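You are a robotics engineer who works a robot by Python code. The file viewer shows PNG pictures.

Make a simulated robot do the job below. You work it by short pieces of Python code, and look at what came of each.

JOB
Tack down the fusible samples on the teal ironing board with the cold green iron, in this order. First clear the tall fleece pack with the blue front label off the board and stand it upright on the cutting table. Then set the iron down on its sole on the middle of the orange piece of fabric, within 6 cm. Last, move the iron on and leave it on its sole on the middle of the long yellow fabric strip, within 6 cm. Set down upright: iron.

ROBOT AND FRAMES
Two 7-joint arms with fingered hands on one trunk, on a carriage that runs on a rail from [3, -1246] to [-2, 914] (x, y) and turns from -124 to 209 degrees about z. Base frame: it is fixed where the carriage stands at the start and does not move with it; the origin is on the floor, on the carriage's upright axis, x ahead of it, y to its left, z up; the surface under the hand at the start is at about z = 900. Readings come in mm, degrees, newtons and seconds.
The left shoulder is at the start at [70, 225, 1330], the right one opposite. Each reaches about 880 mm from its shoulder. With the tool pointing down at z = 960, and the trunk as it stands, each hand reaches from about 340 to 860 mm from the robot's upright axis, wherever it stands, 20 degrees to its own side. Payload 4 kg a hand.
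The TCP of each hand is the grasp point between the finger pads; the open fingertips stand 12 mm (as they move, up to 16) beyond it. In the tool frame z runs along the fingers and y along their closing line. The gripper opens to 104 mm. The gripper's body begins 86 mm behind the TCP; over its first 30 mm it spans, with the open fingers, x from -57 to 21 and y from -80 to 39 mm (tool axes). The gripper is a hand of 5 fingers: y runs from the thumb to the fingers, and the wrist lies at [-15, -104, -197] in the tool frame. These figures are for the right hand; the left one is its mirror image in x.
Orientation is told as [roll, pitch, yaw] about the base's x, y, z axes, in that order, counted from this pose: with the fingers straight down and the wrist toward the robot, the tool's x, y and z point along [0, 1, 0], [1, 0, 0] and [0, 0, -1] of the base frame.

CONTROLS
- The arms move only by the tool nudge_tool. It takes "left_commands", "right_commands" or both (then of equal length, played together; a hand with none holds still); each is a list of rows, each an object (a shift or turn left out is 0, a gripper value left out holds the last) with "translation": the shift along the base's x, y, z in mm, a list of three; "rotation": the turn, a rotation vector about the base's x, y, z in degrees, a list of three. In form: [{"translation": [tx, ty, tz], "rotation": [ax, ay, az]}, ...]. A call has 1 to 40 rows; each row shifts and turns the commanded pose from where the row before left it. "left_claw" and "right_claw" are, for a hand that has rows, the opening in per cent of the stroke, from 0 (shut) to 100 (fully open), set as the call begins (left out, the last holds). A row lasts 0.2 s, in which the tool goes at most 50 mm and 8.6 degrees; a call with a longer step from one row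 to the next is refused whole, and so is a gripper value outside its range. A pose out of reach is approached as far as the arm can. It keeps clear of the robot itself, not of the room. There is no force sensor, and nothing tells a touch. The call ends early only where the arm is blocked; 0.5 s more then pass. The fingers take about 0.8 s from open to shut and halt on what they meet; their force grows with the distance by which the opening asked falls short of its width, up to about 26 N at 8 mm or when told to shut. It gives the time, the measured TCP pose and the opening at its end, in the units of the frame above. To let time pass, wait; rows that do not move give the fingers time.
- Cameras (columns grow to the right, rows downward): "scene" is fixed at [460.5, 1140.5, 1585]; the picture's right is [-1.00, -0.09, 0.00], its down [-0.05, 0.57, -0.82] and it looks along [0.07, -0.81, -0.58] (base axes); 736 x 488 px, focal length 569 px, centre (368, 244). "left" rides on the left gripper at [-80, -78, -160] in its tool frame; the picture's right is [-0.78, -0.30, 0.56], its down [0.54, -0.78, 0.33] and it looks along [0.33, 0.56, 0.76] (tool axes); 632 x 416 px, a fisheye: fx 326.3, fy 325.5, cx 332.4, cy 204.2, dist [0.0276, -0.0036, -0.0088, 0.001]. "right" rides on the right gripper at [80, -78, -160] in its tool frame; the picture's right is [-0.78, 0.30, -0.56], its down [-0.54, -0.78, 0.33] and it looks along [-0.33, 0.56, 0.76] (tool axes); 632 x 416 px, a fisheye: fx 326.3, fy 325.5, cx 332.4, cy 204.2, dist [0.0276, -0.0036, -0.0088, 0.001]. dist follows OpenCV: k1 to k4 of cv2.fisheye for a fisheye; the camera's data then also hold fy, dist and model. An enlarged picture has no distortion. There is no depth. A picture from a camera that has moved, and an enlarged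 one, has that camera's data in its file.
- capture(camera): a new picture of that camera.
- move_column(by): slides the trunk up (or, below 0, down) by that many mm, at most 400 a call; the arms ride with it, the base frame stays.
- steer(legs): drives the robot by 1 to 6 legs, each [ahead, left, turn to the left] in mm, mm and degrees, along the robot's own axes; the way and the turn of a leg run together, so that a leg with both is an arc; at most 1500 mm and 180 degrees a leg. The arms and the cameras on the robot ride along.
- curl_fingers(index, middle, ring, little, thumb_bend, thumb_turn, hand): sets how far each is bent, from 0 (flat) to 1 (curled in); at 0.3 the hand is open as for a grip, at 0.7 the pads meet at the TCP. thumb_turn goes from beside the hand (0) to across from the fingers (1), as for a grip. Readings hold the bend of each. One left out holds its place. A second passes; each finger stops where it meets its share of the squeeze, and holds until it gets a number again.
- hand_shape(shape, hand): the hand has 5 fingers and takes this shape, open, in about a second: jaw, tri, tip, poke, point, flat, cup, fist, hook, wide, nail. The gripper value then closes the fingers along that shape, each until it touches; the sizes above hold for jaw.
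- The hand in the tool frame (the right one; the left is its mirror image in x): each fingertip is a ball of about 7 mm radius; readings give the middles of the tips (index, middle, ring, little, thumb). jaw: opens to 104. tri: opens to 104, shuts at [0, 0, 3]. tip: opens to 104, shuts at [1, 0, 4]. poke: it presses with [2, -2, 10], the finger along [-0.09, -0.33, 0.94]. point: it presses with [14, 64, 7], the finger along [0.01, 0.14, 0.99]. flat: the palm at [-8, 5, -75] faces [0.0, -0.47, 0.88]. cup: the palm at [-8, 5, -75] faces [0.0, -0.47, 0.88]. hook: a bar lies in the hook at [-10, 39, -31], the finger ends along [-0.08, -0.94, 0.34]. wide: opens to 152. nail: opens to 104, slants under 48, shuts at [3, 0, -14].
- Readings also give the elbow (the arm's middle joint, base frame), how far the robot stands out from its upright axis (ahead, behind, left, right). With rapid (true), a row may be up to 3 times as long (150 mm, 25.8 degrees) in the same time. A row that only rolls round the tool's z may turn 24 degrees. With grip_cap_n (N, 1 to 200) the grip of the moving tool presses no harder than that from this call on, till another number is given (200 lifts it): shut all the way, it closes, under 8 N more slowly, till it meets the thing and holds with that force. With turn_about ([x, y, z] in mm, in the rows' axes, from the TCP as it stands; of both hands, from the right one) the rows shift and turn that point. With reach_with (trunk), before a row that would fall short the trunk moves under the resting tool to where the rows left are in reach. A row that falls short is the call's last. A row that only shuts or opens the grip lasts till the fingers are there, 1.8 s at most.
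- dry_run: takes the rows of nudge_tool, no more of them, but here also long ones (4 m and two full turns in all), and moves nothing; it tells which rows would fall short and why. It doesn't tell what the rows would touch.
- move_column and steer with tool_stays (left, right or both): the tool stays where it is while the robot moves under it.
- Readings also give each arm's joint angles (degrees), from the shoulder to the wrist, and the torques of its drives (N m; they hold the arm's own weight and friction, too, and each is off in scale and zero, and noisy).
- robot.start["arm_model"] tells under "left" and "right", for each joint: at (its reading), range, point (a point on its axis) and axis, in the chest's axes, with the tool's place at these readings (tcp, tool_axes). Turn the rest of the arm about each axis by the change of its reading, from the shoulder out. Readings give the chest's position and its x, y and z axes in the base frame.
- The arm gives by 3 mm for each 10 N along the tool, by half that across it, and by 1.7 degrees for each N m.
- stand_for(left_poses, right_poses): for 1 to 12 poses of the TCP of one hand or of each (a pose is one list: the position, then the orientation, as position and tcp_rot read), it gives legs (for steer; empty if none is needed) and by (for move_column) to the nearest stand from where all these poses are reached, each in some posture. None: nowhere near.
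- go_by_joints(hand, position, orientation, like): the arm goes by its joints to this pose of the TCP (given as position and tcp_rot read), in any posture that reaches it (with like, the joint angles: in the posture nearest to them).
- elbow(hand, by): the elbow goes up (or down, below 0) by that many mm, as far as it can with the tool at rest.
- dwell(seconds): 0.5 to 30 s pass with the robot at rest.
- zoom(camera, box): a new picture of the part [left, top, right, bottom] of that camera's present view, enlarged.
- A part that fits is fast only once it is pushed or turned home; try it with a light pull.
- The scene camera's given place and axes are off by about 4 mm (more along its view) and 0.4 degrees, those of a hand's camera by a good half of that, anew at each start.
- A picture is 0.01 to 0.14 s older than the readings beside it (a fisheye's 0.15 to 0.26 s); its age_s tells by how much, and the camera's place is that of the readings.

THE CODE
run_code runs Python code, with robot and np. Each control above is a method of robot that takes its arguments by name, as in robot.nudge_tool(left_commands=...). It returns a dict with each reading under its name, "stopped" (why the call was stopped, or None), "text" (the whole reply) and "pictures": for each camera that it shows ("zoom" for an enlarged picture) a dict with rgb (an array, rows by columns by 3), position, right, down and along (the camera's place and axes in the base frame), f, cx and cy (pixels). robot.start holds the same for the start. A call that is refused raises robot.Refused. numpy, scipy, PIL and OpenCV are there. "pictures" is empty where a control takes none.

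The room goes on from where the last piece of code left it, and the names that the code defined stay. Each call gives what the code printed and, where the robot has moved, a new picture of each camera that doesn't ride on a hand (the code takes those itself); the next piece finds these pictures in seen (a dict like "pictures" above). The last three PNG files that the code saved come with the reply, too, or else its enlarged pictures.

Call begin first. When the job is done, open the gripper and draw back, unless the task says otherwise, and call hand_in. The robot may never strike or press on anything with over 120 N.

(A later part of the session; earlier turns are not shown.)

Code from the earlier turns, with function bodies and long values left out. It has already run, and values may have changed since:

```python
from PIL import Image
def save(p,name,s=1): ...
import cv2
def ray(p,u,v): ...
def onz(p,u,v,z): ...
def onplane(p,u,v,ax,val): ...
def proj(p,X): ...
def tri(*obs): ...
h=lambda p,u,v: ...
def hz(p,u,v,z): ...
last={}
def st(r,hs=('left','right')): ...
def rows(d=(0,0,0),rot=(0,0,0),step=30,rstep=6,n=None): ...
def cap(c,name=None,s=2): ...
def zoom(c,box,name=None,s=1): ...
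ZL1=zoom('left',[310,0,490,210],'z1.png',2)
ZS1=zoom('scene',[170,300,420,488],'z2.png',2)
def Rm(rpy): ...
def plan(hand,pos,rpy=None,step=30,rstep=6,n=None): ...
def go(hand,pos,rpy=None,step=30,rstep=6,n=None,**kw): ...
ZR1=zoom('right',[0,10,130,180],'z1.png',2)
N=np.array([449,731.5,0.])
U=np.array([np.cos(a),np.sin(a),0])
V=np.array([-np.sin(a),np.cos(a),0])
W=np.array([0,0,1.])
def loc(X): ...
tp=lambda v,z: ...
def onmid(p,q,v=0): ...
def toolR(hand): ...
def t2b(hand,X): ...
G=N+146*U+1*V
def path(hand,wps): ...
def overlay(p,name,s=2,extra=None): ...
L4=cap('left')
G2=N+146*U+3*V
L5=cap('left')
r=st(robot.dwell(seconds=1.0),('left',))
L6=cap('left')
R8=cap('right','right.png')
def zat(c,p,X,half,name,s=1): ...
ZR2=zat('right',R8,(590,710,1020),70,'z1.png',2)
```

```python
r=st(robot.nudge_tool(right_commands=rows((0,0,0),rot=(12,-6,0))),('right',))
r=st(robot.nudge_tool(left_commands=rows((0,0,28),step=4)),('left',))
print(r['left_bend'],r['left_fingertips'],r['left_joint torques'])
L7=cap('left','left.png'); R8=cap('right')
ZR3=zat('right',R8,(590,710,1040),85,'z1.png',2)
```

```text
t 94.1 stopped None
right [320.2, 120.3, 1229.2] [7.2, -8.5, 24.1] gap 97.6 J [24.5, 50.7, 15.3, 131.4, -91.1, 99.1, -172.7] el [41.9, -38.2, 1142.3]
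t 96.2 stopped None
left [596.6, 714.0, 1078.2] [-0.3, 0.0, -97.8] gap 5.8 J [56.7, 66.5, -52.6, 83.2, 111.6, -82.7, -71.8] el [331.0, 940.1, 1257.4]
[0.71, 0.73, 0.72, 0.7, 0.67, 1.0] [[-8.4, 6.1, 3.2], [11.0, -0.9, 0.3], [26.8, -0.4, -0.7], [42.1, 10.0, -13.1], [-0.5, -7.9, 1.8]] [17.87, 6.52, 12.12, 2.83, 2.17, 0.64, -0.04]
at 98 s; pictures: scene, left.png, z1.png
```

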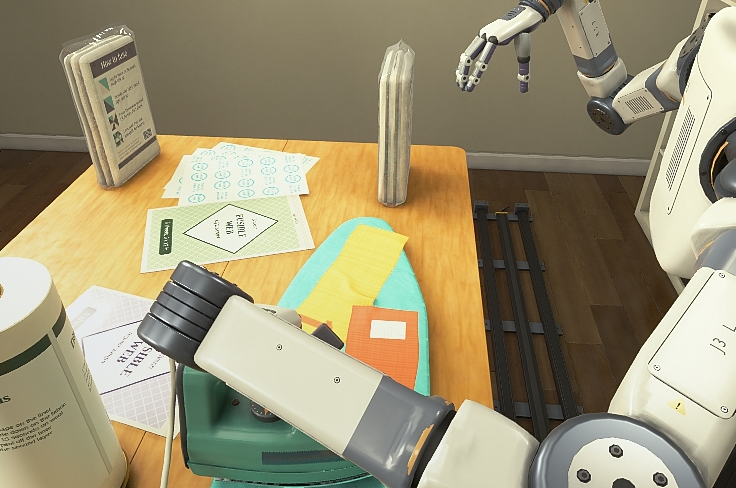

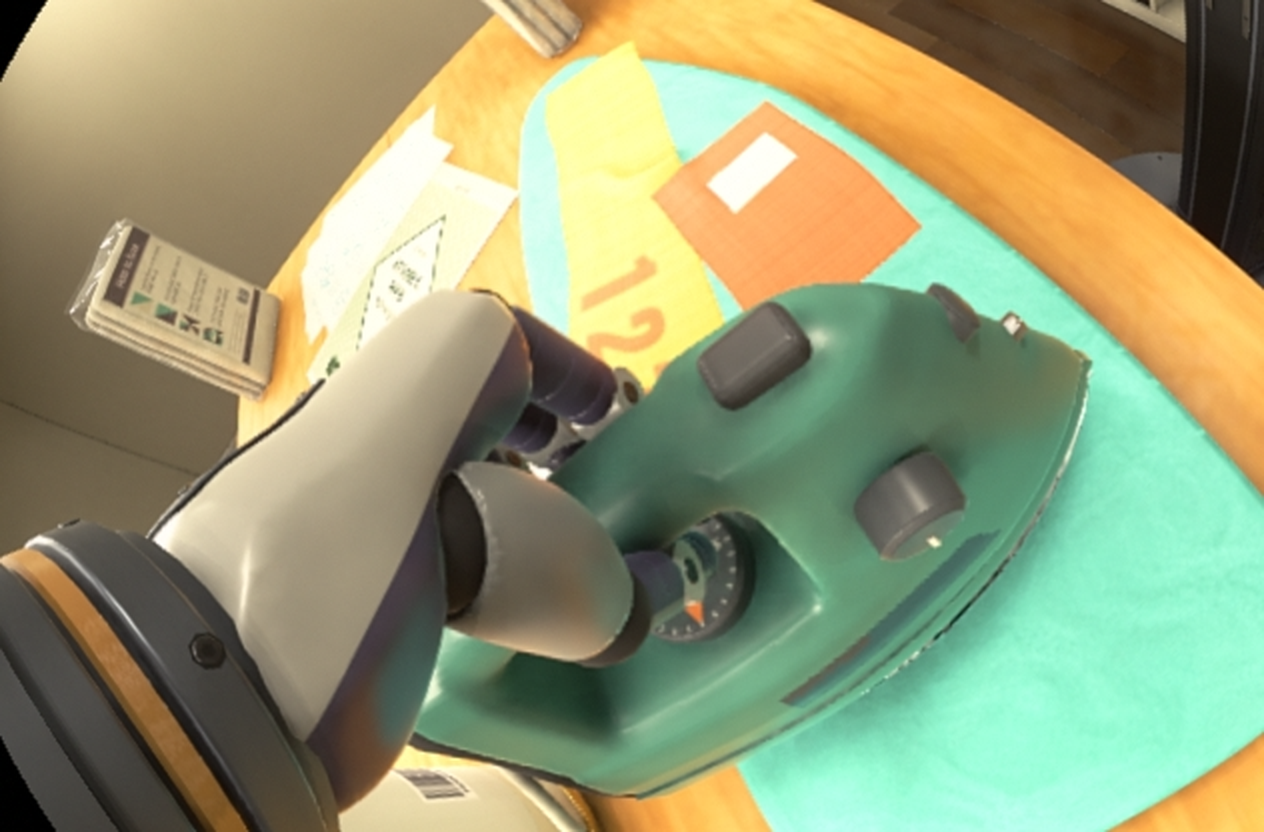

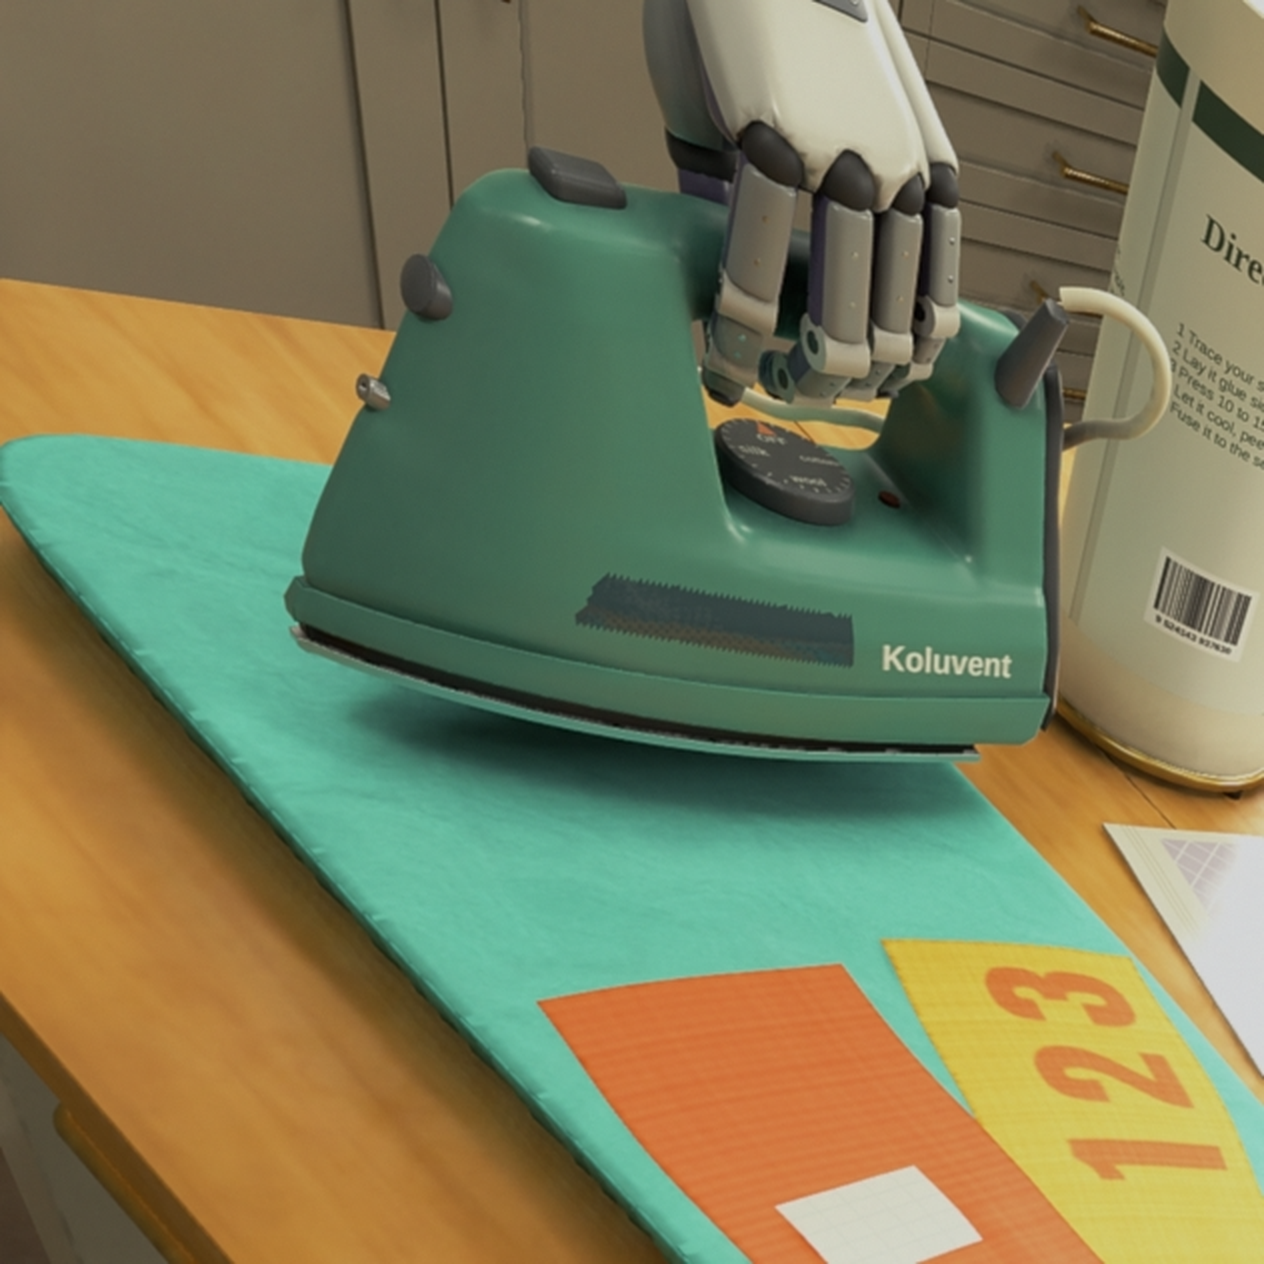

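```python
from scipy.optimize import least_squares
Z0=np.array([0,0,928.])
M={}
M['button']=loc(tri(h(ZS1,908,441),h(ZL1,490,722),h(ZR1,163,913),h(L5,762,372))[0])-Z0
M['cap']=loc(tri(h(ZS1,1120,603),h(ZL1,600,924),h(L5,967,335))[0])-Z0
M['nozzle']=loc(tri(h(ZS1,1195,714),h(ZL1,660,1025),h(ZR1,62,1094),h(L5,1035,347))[0])-Z0
M['boot']=loc(tri(h(ZS1,324,192),h(ZL1,432,320),h(ZR1,661,885))[0])-Z0
M['lamp']=loc(tri(h(ZS1,459,601),h(ZR1,587,987),h(ZR2,844,204))[0])-Z0
M['tri']=loc(tri(h(ZS1,604,661),h(ZR1,461,974),h(ZR2,663,68),h(L5,699,617))[0])-Z0
M['corner']=loc(hz(ZR2,950,628,928))-Z0
M['nose']=loc(hz(ZL1,779,1213,930))-Z0
for k in M: print(k,M[k])
def fit(obs,x0):
    def res(x):
        Rr=Rm(x[3:]).as_matrix();o=[]
        for p,k,u,v in obs:
            X=x[:3]+Rr@M[k]; oo,d=ray(*h(p,u,v)); e=X-oo; o+=list(e-d*(e@d))
        return o
    s=least_squares(res,np.array(x0,float)); print('iron nose,rpy',s.x,'rms',np.sqrt(np.mean(s.fun**2)))
    return s.x
x=fit([(ZR3,'button',577,168),(ZR3,'cap',420,286),(ZR3,'nozzle',363,386),(ZR3,'boot',1058,309),(ZR3,'lamp',888,497),(ZR3,'tri',766,430),(ZR3,'corner',979,761),(ZR3,'nose',293,637),
(L7,'button',750,347),(L7,'cap',948,307),(L7,'nozzle',1016,318),(L7,'tri',695,612),(L7,'nose',1090,368)],[449,731,958,0,0,-8])
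```

```text
button [ 94.43  -0.87 162.63]
cap [ 47.41  -0.1  123.15]
nozzle [29.41 -0.78 88.56]
boot [243.49 -32.31 174.1 ]
lamp [208.02  -0.41  76.77]
tri [165.87  15.9   86.47]
corner [227.96 -56.13   0.  ]
nose [0.55 1.69 2.  ]
iron nose,rpy [446.28 719.09 959.75  -0.3    0.76  -3.  ] rms 1.3681465311347485
at 98 s; pictures: none, as the robot has not moved
```

```python
def hold(x):
    global Rrel,prel
    Rh=Rm(last['left_tcp_rot']); Rrel=Rh.inv()*Rm(x[3:]); prel=Rh.inv().apply(x[:3]+Rm(x[3:]).apply([130,0,0])-np.array(last['left_position']))
    print('prel',prel,Rrel.as_euler('xyz',degrees=True))
def tcp_for(c,yaw):
    Rh=Rm([0,0,yaw])*Rrel.inv(); return np.array(c,float)-Rh.apply(prel),Rh.as_euler('xyz',degrees=True)
def iron_pred():
    Rh=Rm(last['left_tcp_rot']);Ri=Rh*Rrel;c=np.array(last['left_position'])+Rh.apply(prel)
    return np.r_[c-Ri.apply([130,0,0]),Ri.as_euler('xyz',degrees=True)]
hold(x)
r=st(robot.nudge_tool(left_commands=rows((0,0,45),step=10)),('left',))
p,o=tcp_for((530,590,1003),45); print(p,o)
r=go('left',p,o,step=12,rstep=3.5)
print(r['left_bend'],r['left_fingertips'])
L8=cap('left','left.png'); R9=cap('right','right.png')
```

```text
prel [   4.47  -19.46 -120.26] [-0.33  0.46 94.8 ]
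t 101.7 stopped None
left [594.4, 713.0, 1123.2] [-0.3, 0.0, -97.8] gap 6.7 J [60.5, 66.9, -50.5, 84.8, 112.2, -87.2, -67.6] el [332.8, 947.0, 1264.3]
[ 541.79  604.81 1123.43] [  0.43   0.36 -49.8 ]
t 105.1 stopped None
left [542.2, 604.4, 1123.2] [0.5, 0.5, -50.2] gap 6.6 J [57.4, 71.1, -53.6, 121.2, 76.3, -63.8, 12.0] el [316.4, 957.8, 1269.7]
[0.71, 0.73, 0.73, 0.71, 0.67, 1.0] [[-5.9, 4.2, 2.0], [11.0, -0.9, 0.3], [26.3, -0.9, -1.2], [42.3, 8.4, -12.9], [-1.0, -7.1, 1.0]]
at 106 s; pictures: scene, left.png, right.png
```

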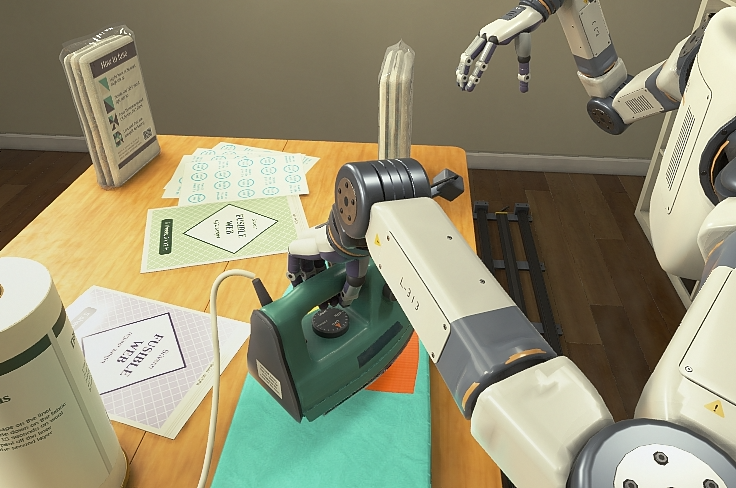

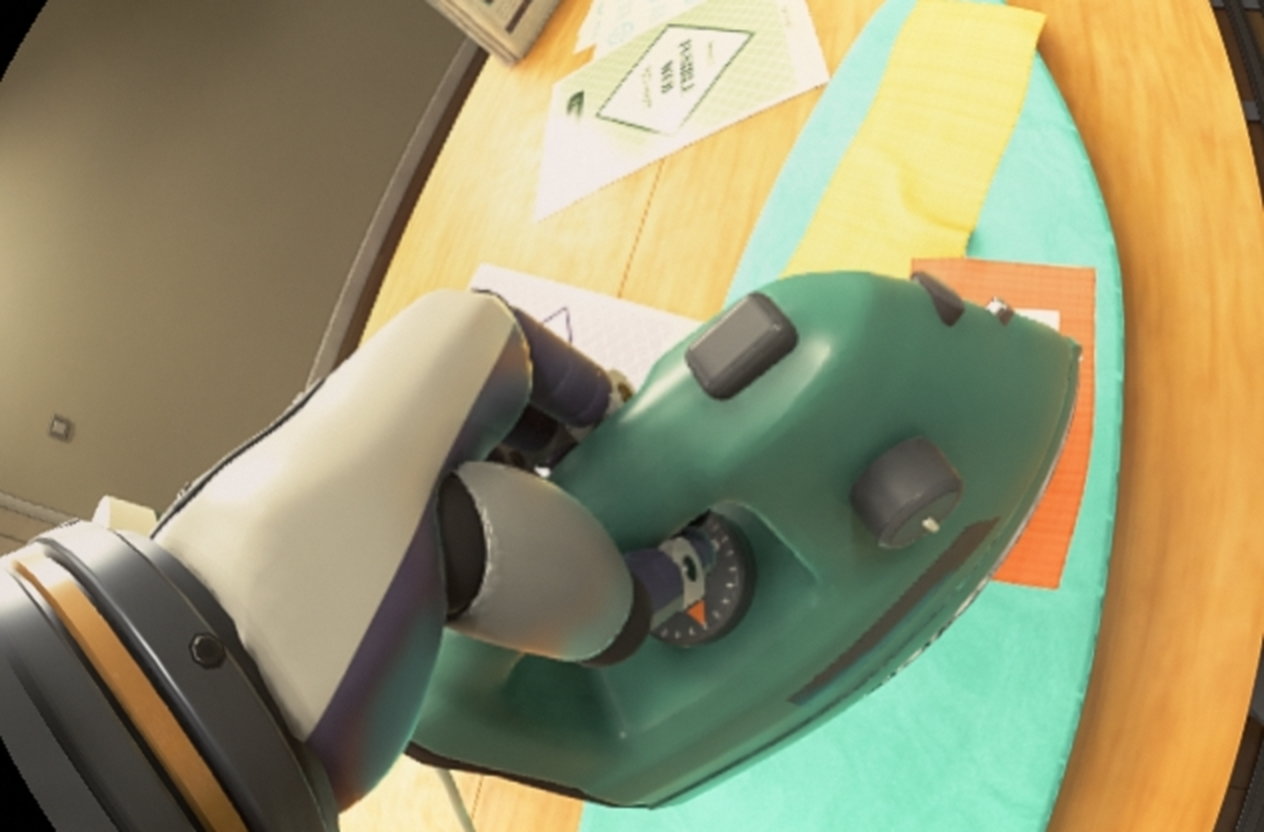

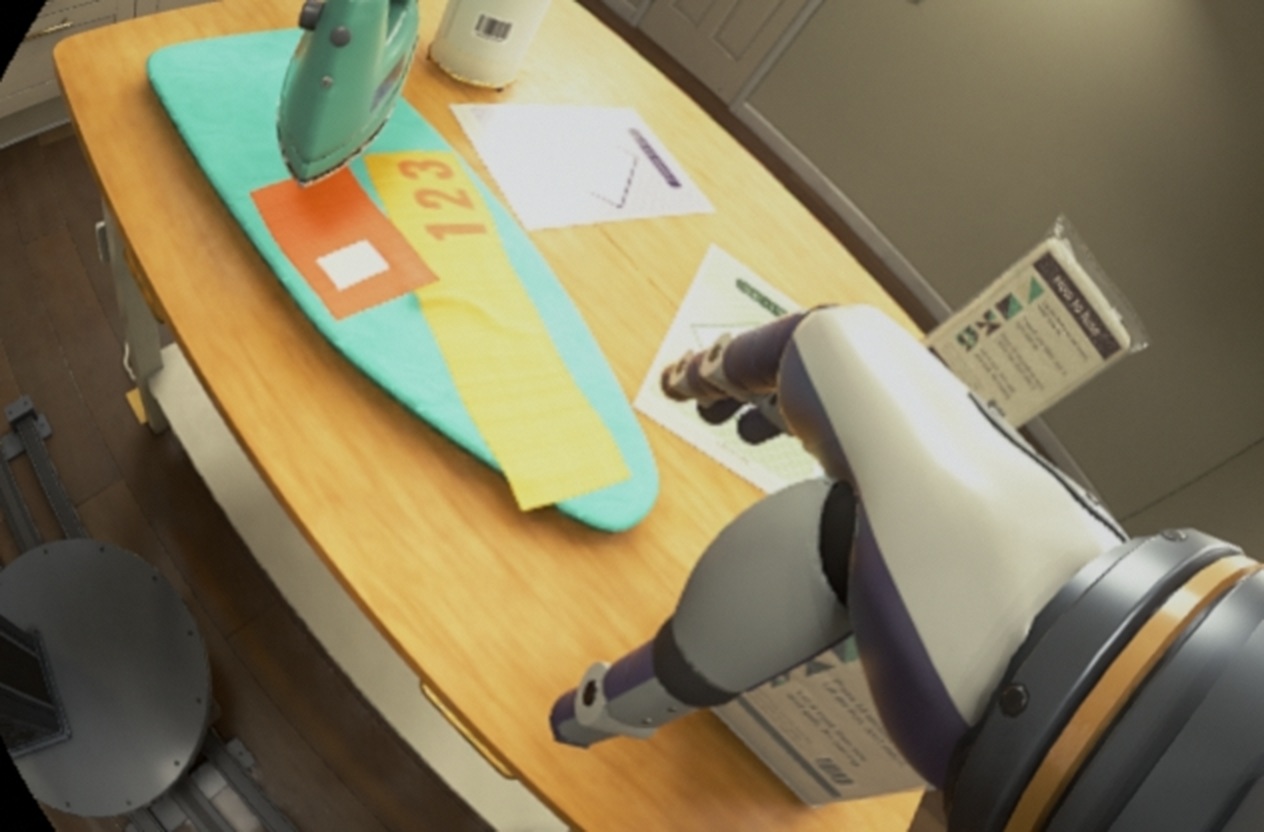

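```python
p,o=tcp_for((499,491,975),86); print(p,o)
r=go('left',p,o,step=12,rstep=3)
print(r['left_bend'],r['left_fingertips'])
L8=cap('left','left.png'); R9=cap('right')
ZR4=zat('right',R9,(499,491,1040),95,'z1.png',2)
ZS4=zoom('scene',[240,200,520,440],'z2.png',2)
```

```text
[ 498.18  509.91 1095.43] [ 0.43  0.36 -8.8 ]
t 112.2 stopped None
left [498.9, 511.5, 1093.7] [0.6, 0.5, -8.6] gap 6.1 J [59.6, 45.9, -63.4, 131.3, 39.3, -100.3, 76.0] el [396.5, 847.7, 1209.9]
[0.71, 0.73, 0.73, 0.7, 0.67, 1.0] [[-5.9, 4.2, 2.0], [11.0, -0.9, 0.3], [27.4, -0.7, -2.1], [42.6, 9.3, -12.4], [-1.0, -7.1, 1.0]]
at 114 s; pictures: scene, left.png, z1.png, z2.png
```

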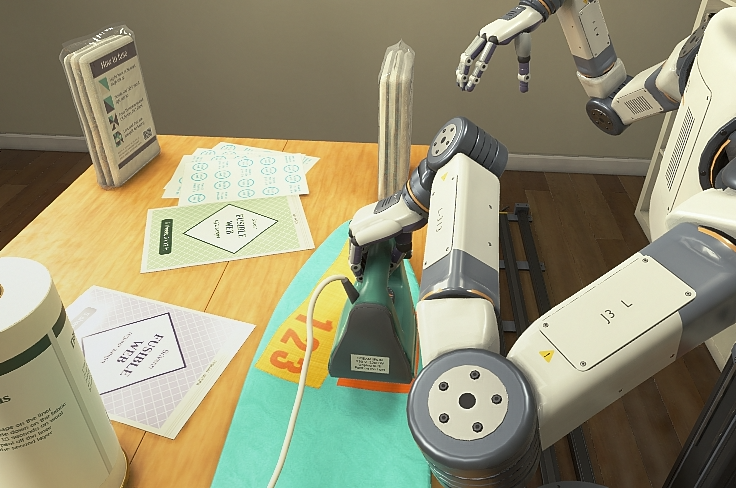

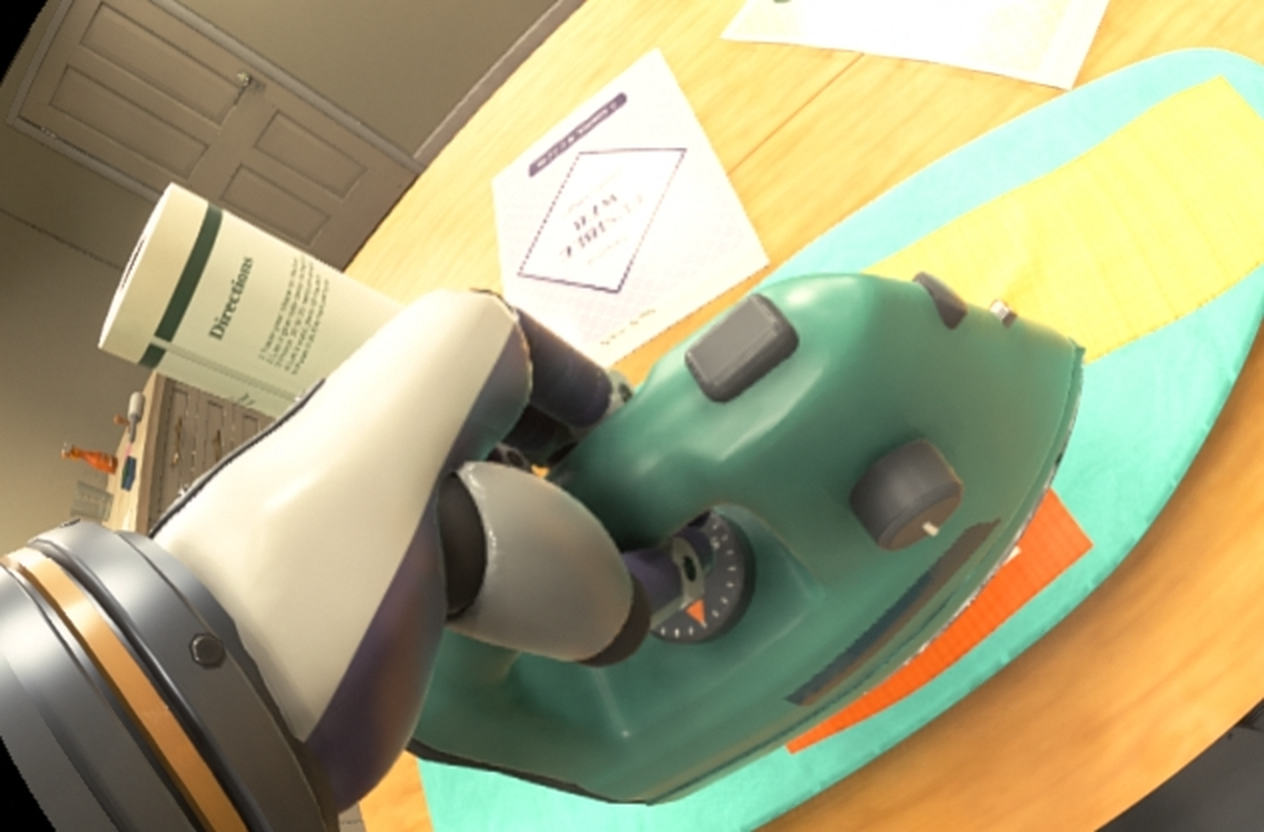

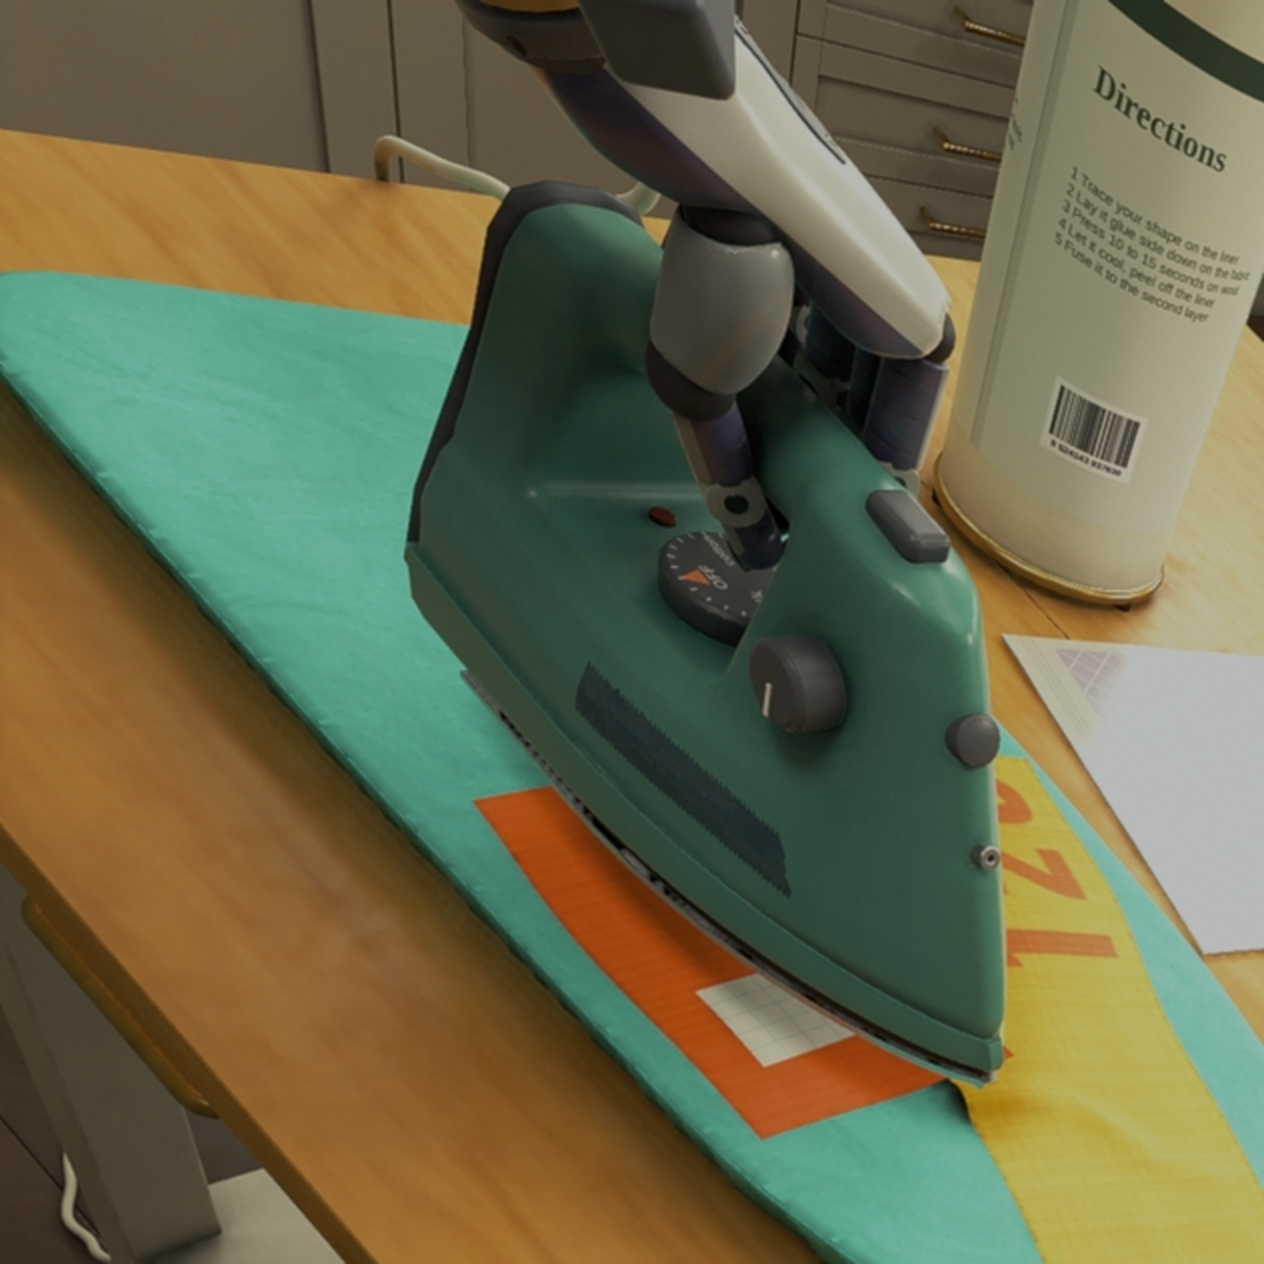

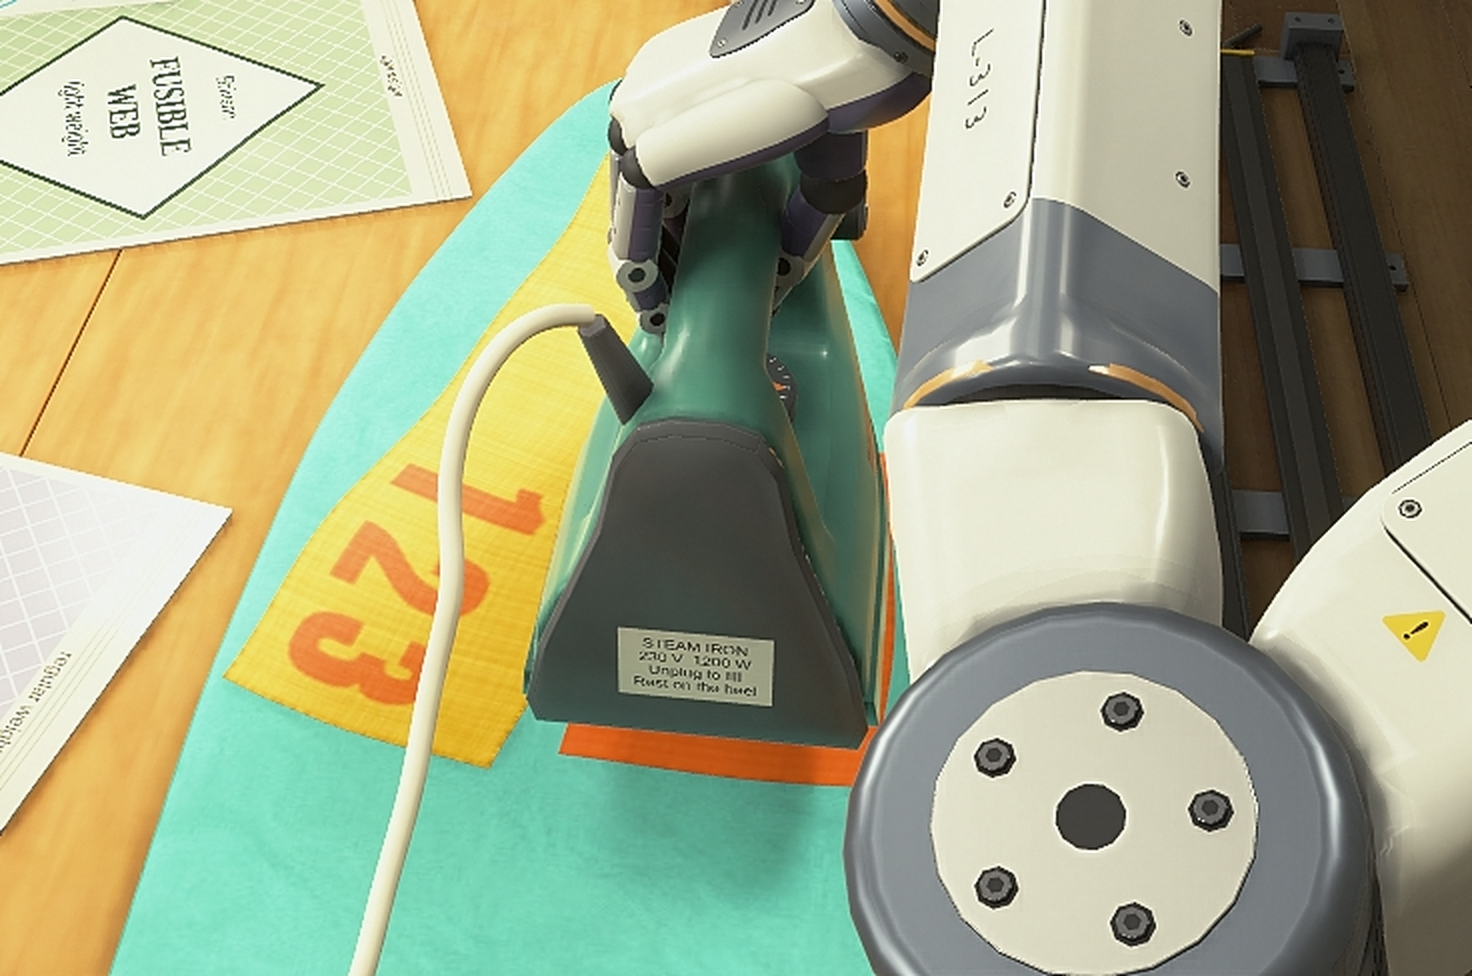

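```python
M['corner2']=M['corner']*[1,-1,1]
print(iron_pred())
x=fit([(ZR4,'button',912,518),(ZR4,'cap',978,739),(ZR4,'nozzle',990,857),(ZR4,'lamp',662,515),(ZR4,'tri',695,577),(ZR4,'corner2',461,679),(ZR4,'nose',990,1082),
(L8,'button',736,340),(L8,'cap',936,297),(L8,'nozzle',1003,307),(L8,'tri',697,613),(L8,'nose',1084,356),(ZS4,'boot',594,325)],iron_pred())
hold(x)
p,o=tcp_for((499,491,945),89.5); print(p,o)
r=go('left',p,o,step=8,rstep=1)
ZR5=zat('right',R9,(499,491,1010),90,'z1.png',2)
print(r['left_joint torques'])
```

```text
[490.95 363.28 972.79   0.12  -0.18  86.2 ]
iron nose,rpy [498.24 363.62 976.51  -0.56  -0.05  88.52] rms 1.0935795704136126
prel [   6.36  -18.54 -116.83] [-0.99  0.6  97.12]
[ 497.15  508.98 1062.08] [ 0.48  1.05 -7.62]
t 117.8 stopped None
left [495.1, 508.3, 1064.5] [0.4, 0.9, -7.4] gap 6.1 J [56.2, 45.5, -65.7, 130.3, 34.8, -98.3, 77.5] el [388.0, 848.7, 1191.2]
[16.68, 2.22, 10.54, 4.75, -1.83, 0.49, 0.09]
at 118 s; pictures: scene, z1.png
```

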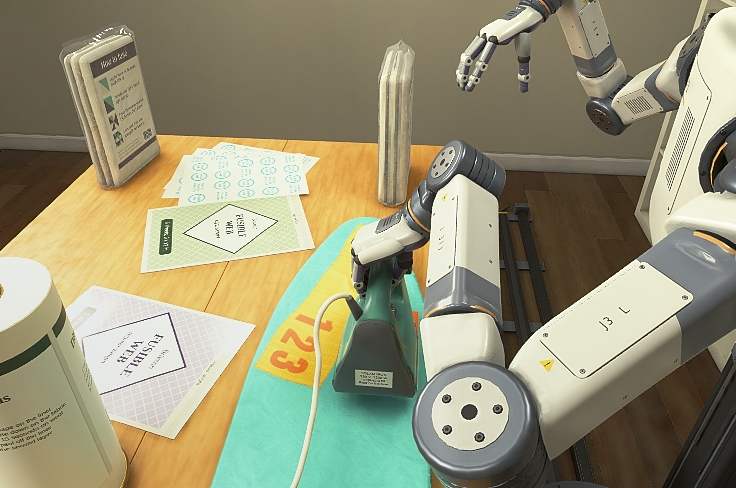

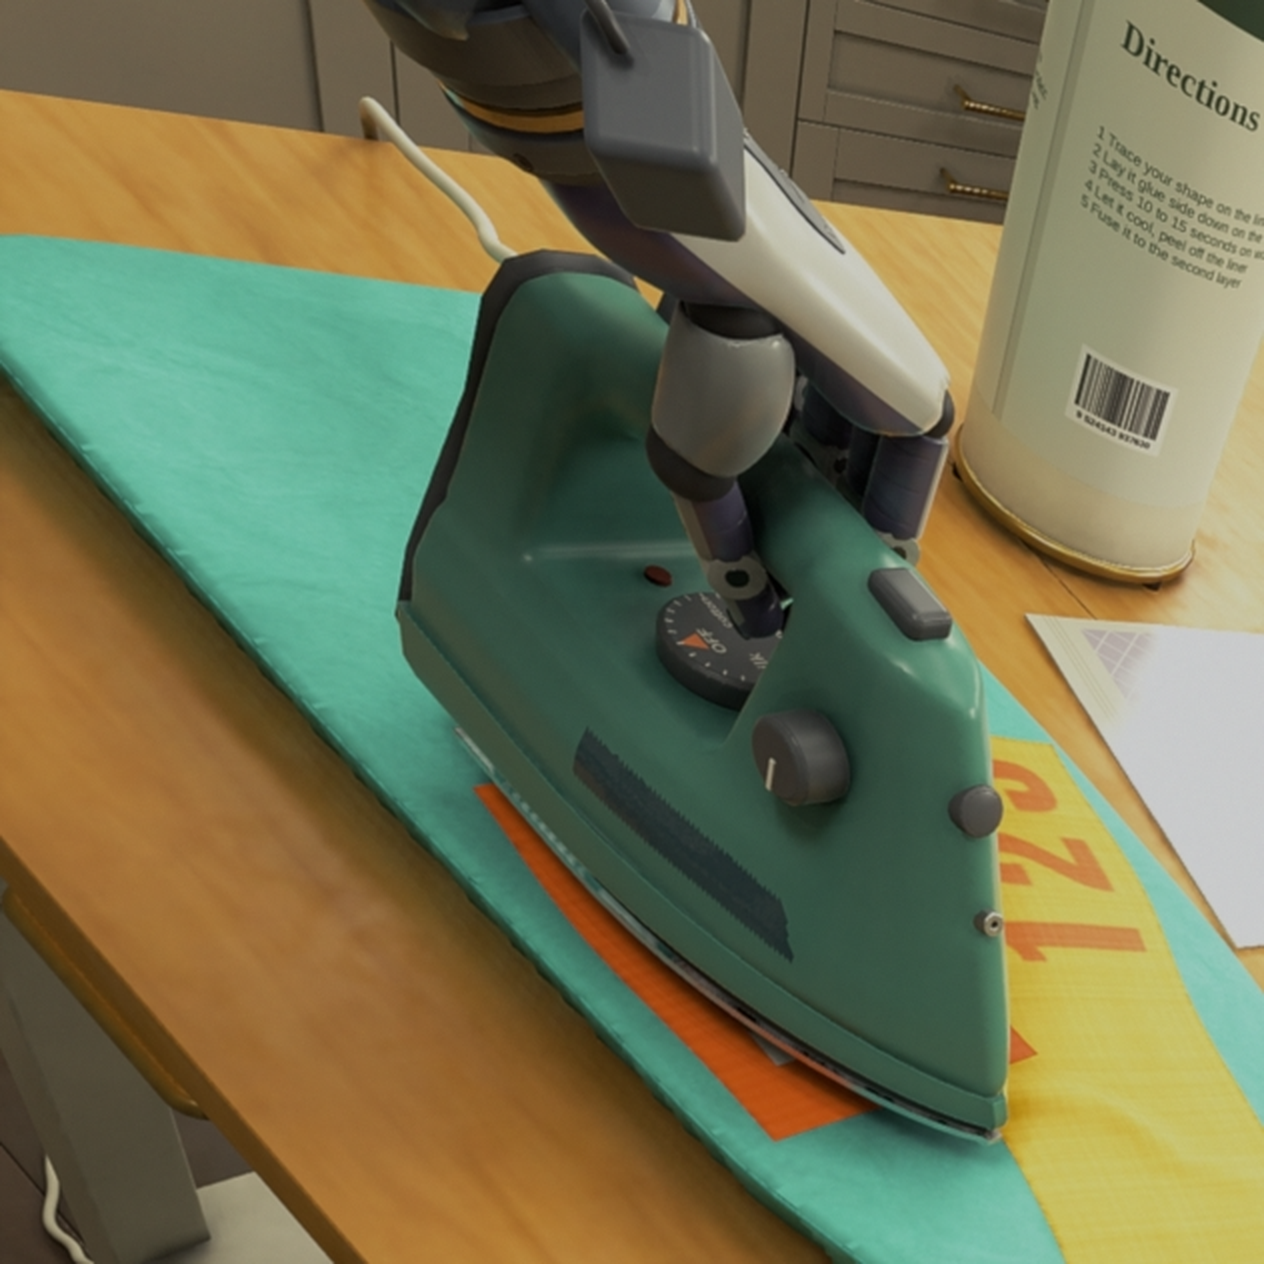

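```python
for d in ((2,0,-10),(0,0,-5),(0,0,-3),(0,0,-2.5)):
    r=robot.nudge_tool(left_commands=rows(d,step=3)); last.update(r)
    print(r['stopped'],r['left_position'],r['left_tcp_rot'],r['left_joint torques'])
ZR6=zat('right',R9,(499,491,1010),90,'z1.png',2); L9=cap('left','left.png')
```

```text
None [498.3, 508.2, 1053.9] [0.4, 0.9, -7.5] [16.32, 2.33, 10.33, 4.52, -1.98, 0.69, 0.08]
None [498.2, 508.8, 1048.3] [0.5, 0.9, -7.4] [16.34, 2.09, 10.23, 5.23, -2.01, 0.62, 0.14]
None [498.7, 508.5, 1046.2] [0.4, 0.9, -7.5] [15.93, 2.38, 9.7, 4.44, -1.86, 0.55, 0.13]
None [498.7, 508.6, 1045.7] [0.3, 0.7, -7.6] [14.22, 1.56, 8.17, 3.84, -1.32, 0.37, 0.01]
at 125 s; pictures: scene, z1.png, left.png
```

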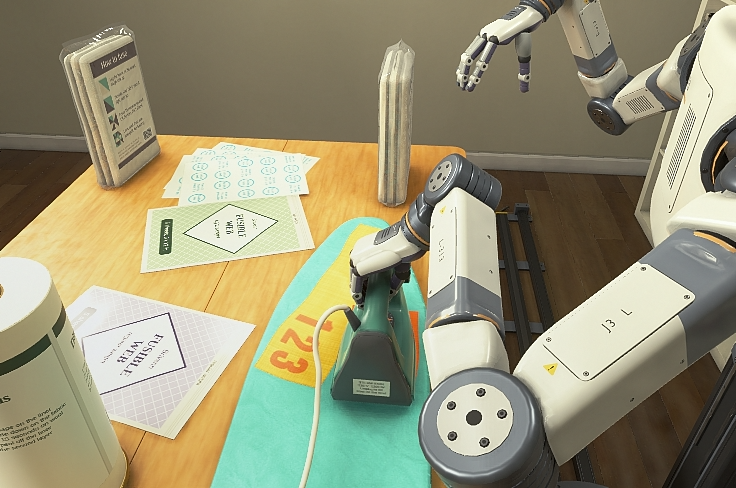

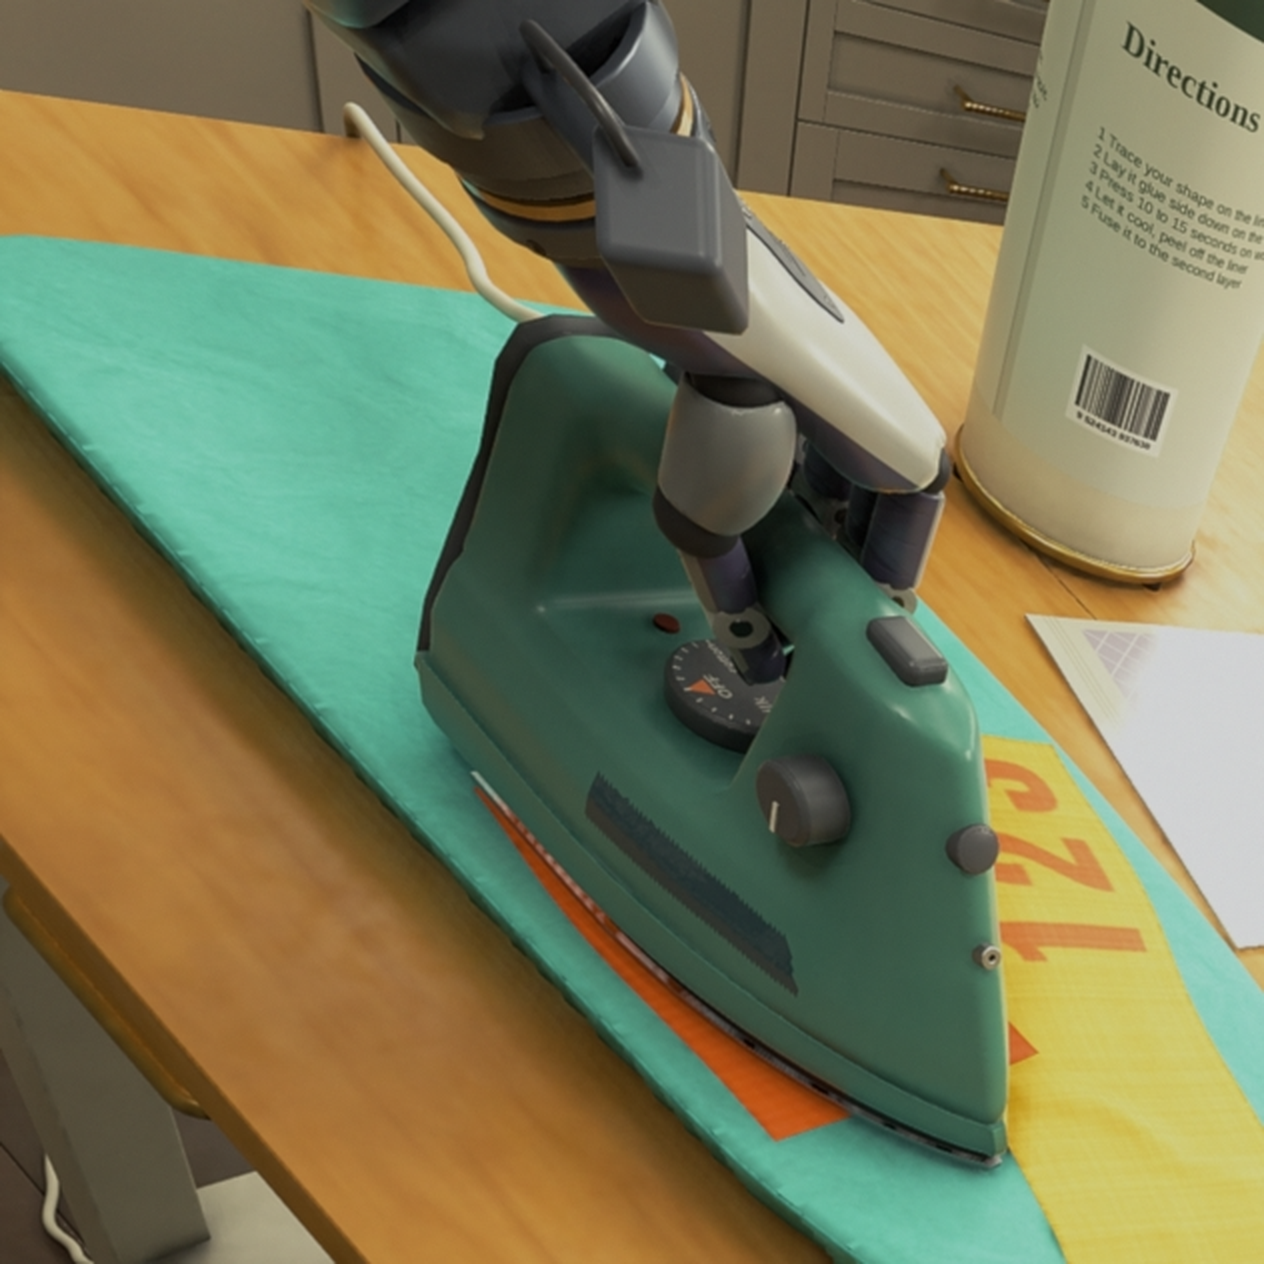

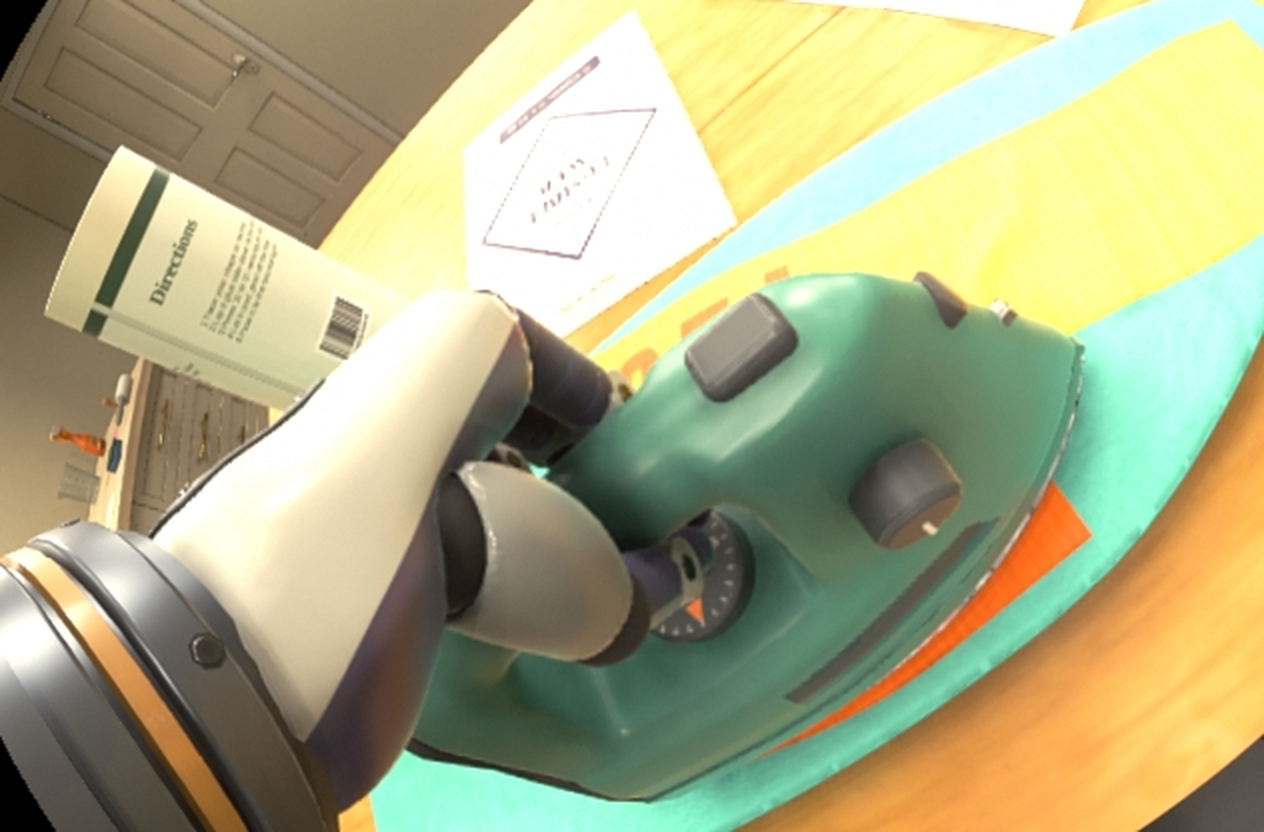

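```python
r=robot.nudge_tool(left_commands=rows((0,0,-1.5))); last.update(r);print(r['left_position'],r['left_joint torques'])
for c in (25,50,80):
    r=robot.nudge_tool(left_commands=[{}],left_claw=c); last.update(r); print(r['left_position'],r['left_finger_gap'],r['left_fingertips'])
r=st(robot.nudge_tool(left_commands=rows((0,0,40),step=10)+rows((0,0,70),step=18)),('left',))
r=st(robot.dwell(seconds=10),('left',))
ZR7=zat('right',R9,(499,491,1010),90,'z1.png',2); L10=cap('left','left.png'); ZS5=zoom('scene',[240,200,520,440],'z2.png',2)
```

```text
[499.8, 509.1, 1046.0] [12.57, 1.91, 6.89, 4.05, -1.03, 0.12, 0.05]
[498.6, 508.3, 1042.8] 26.1 [[-5.7, 19.9, 3.3], [10.9, 19.6, 3.5], [28.6, 20.3, 0.9], [43.2, 21.4, -11.5], [-1.1, -21.1, 2.4]]
[498.7, 508.4, 1042.8] 50.6 [[-5.7, 31.8, 3.8], [11.0, 33.3, 4.1], [28.1, 33.5, 0.1], [43.1, 34.0, -12.1], [0.6, -33.8, 3.0]]
[498.7, 508.4, 1042.8] 82.5 [[-6.6, 47.9, 3.8], [10.5, 48.8, 4.0], [27.7, 48.7, 0.3], [43.3, 49.4, -14.7], [0.2, -50.1, 3.0]]
t 133.7 stopped None
left [497.7, 509.5, 1152.3] [0.6, 0.7, -7.4] gap 82.5 J [67.8, 44.2, -60.6, 131.0, 48.4, -106.5, 76.9] el [415.0, 839.1, 1239.4]
t 143.9 stopped None
left [497.8, 509.5, 1152.2] [0.7, 0.8, -7.4] gap 82.5 J [67.7, 44.2, -60.6, 131.0, 48.4, -106.5, 76.9] el [415.0, 839.1, 1239.4]
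at 146 s; pictures: scene, z1.png, left.png, z2.png
```

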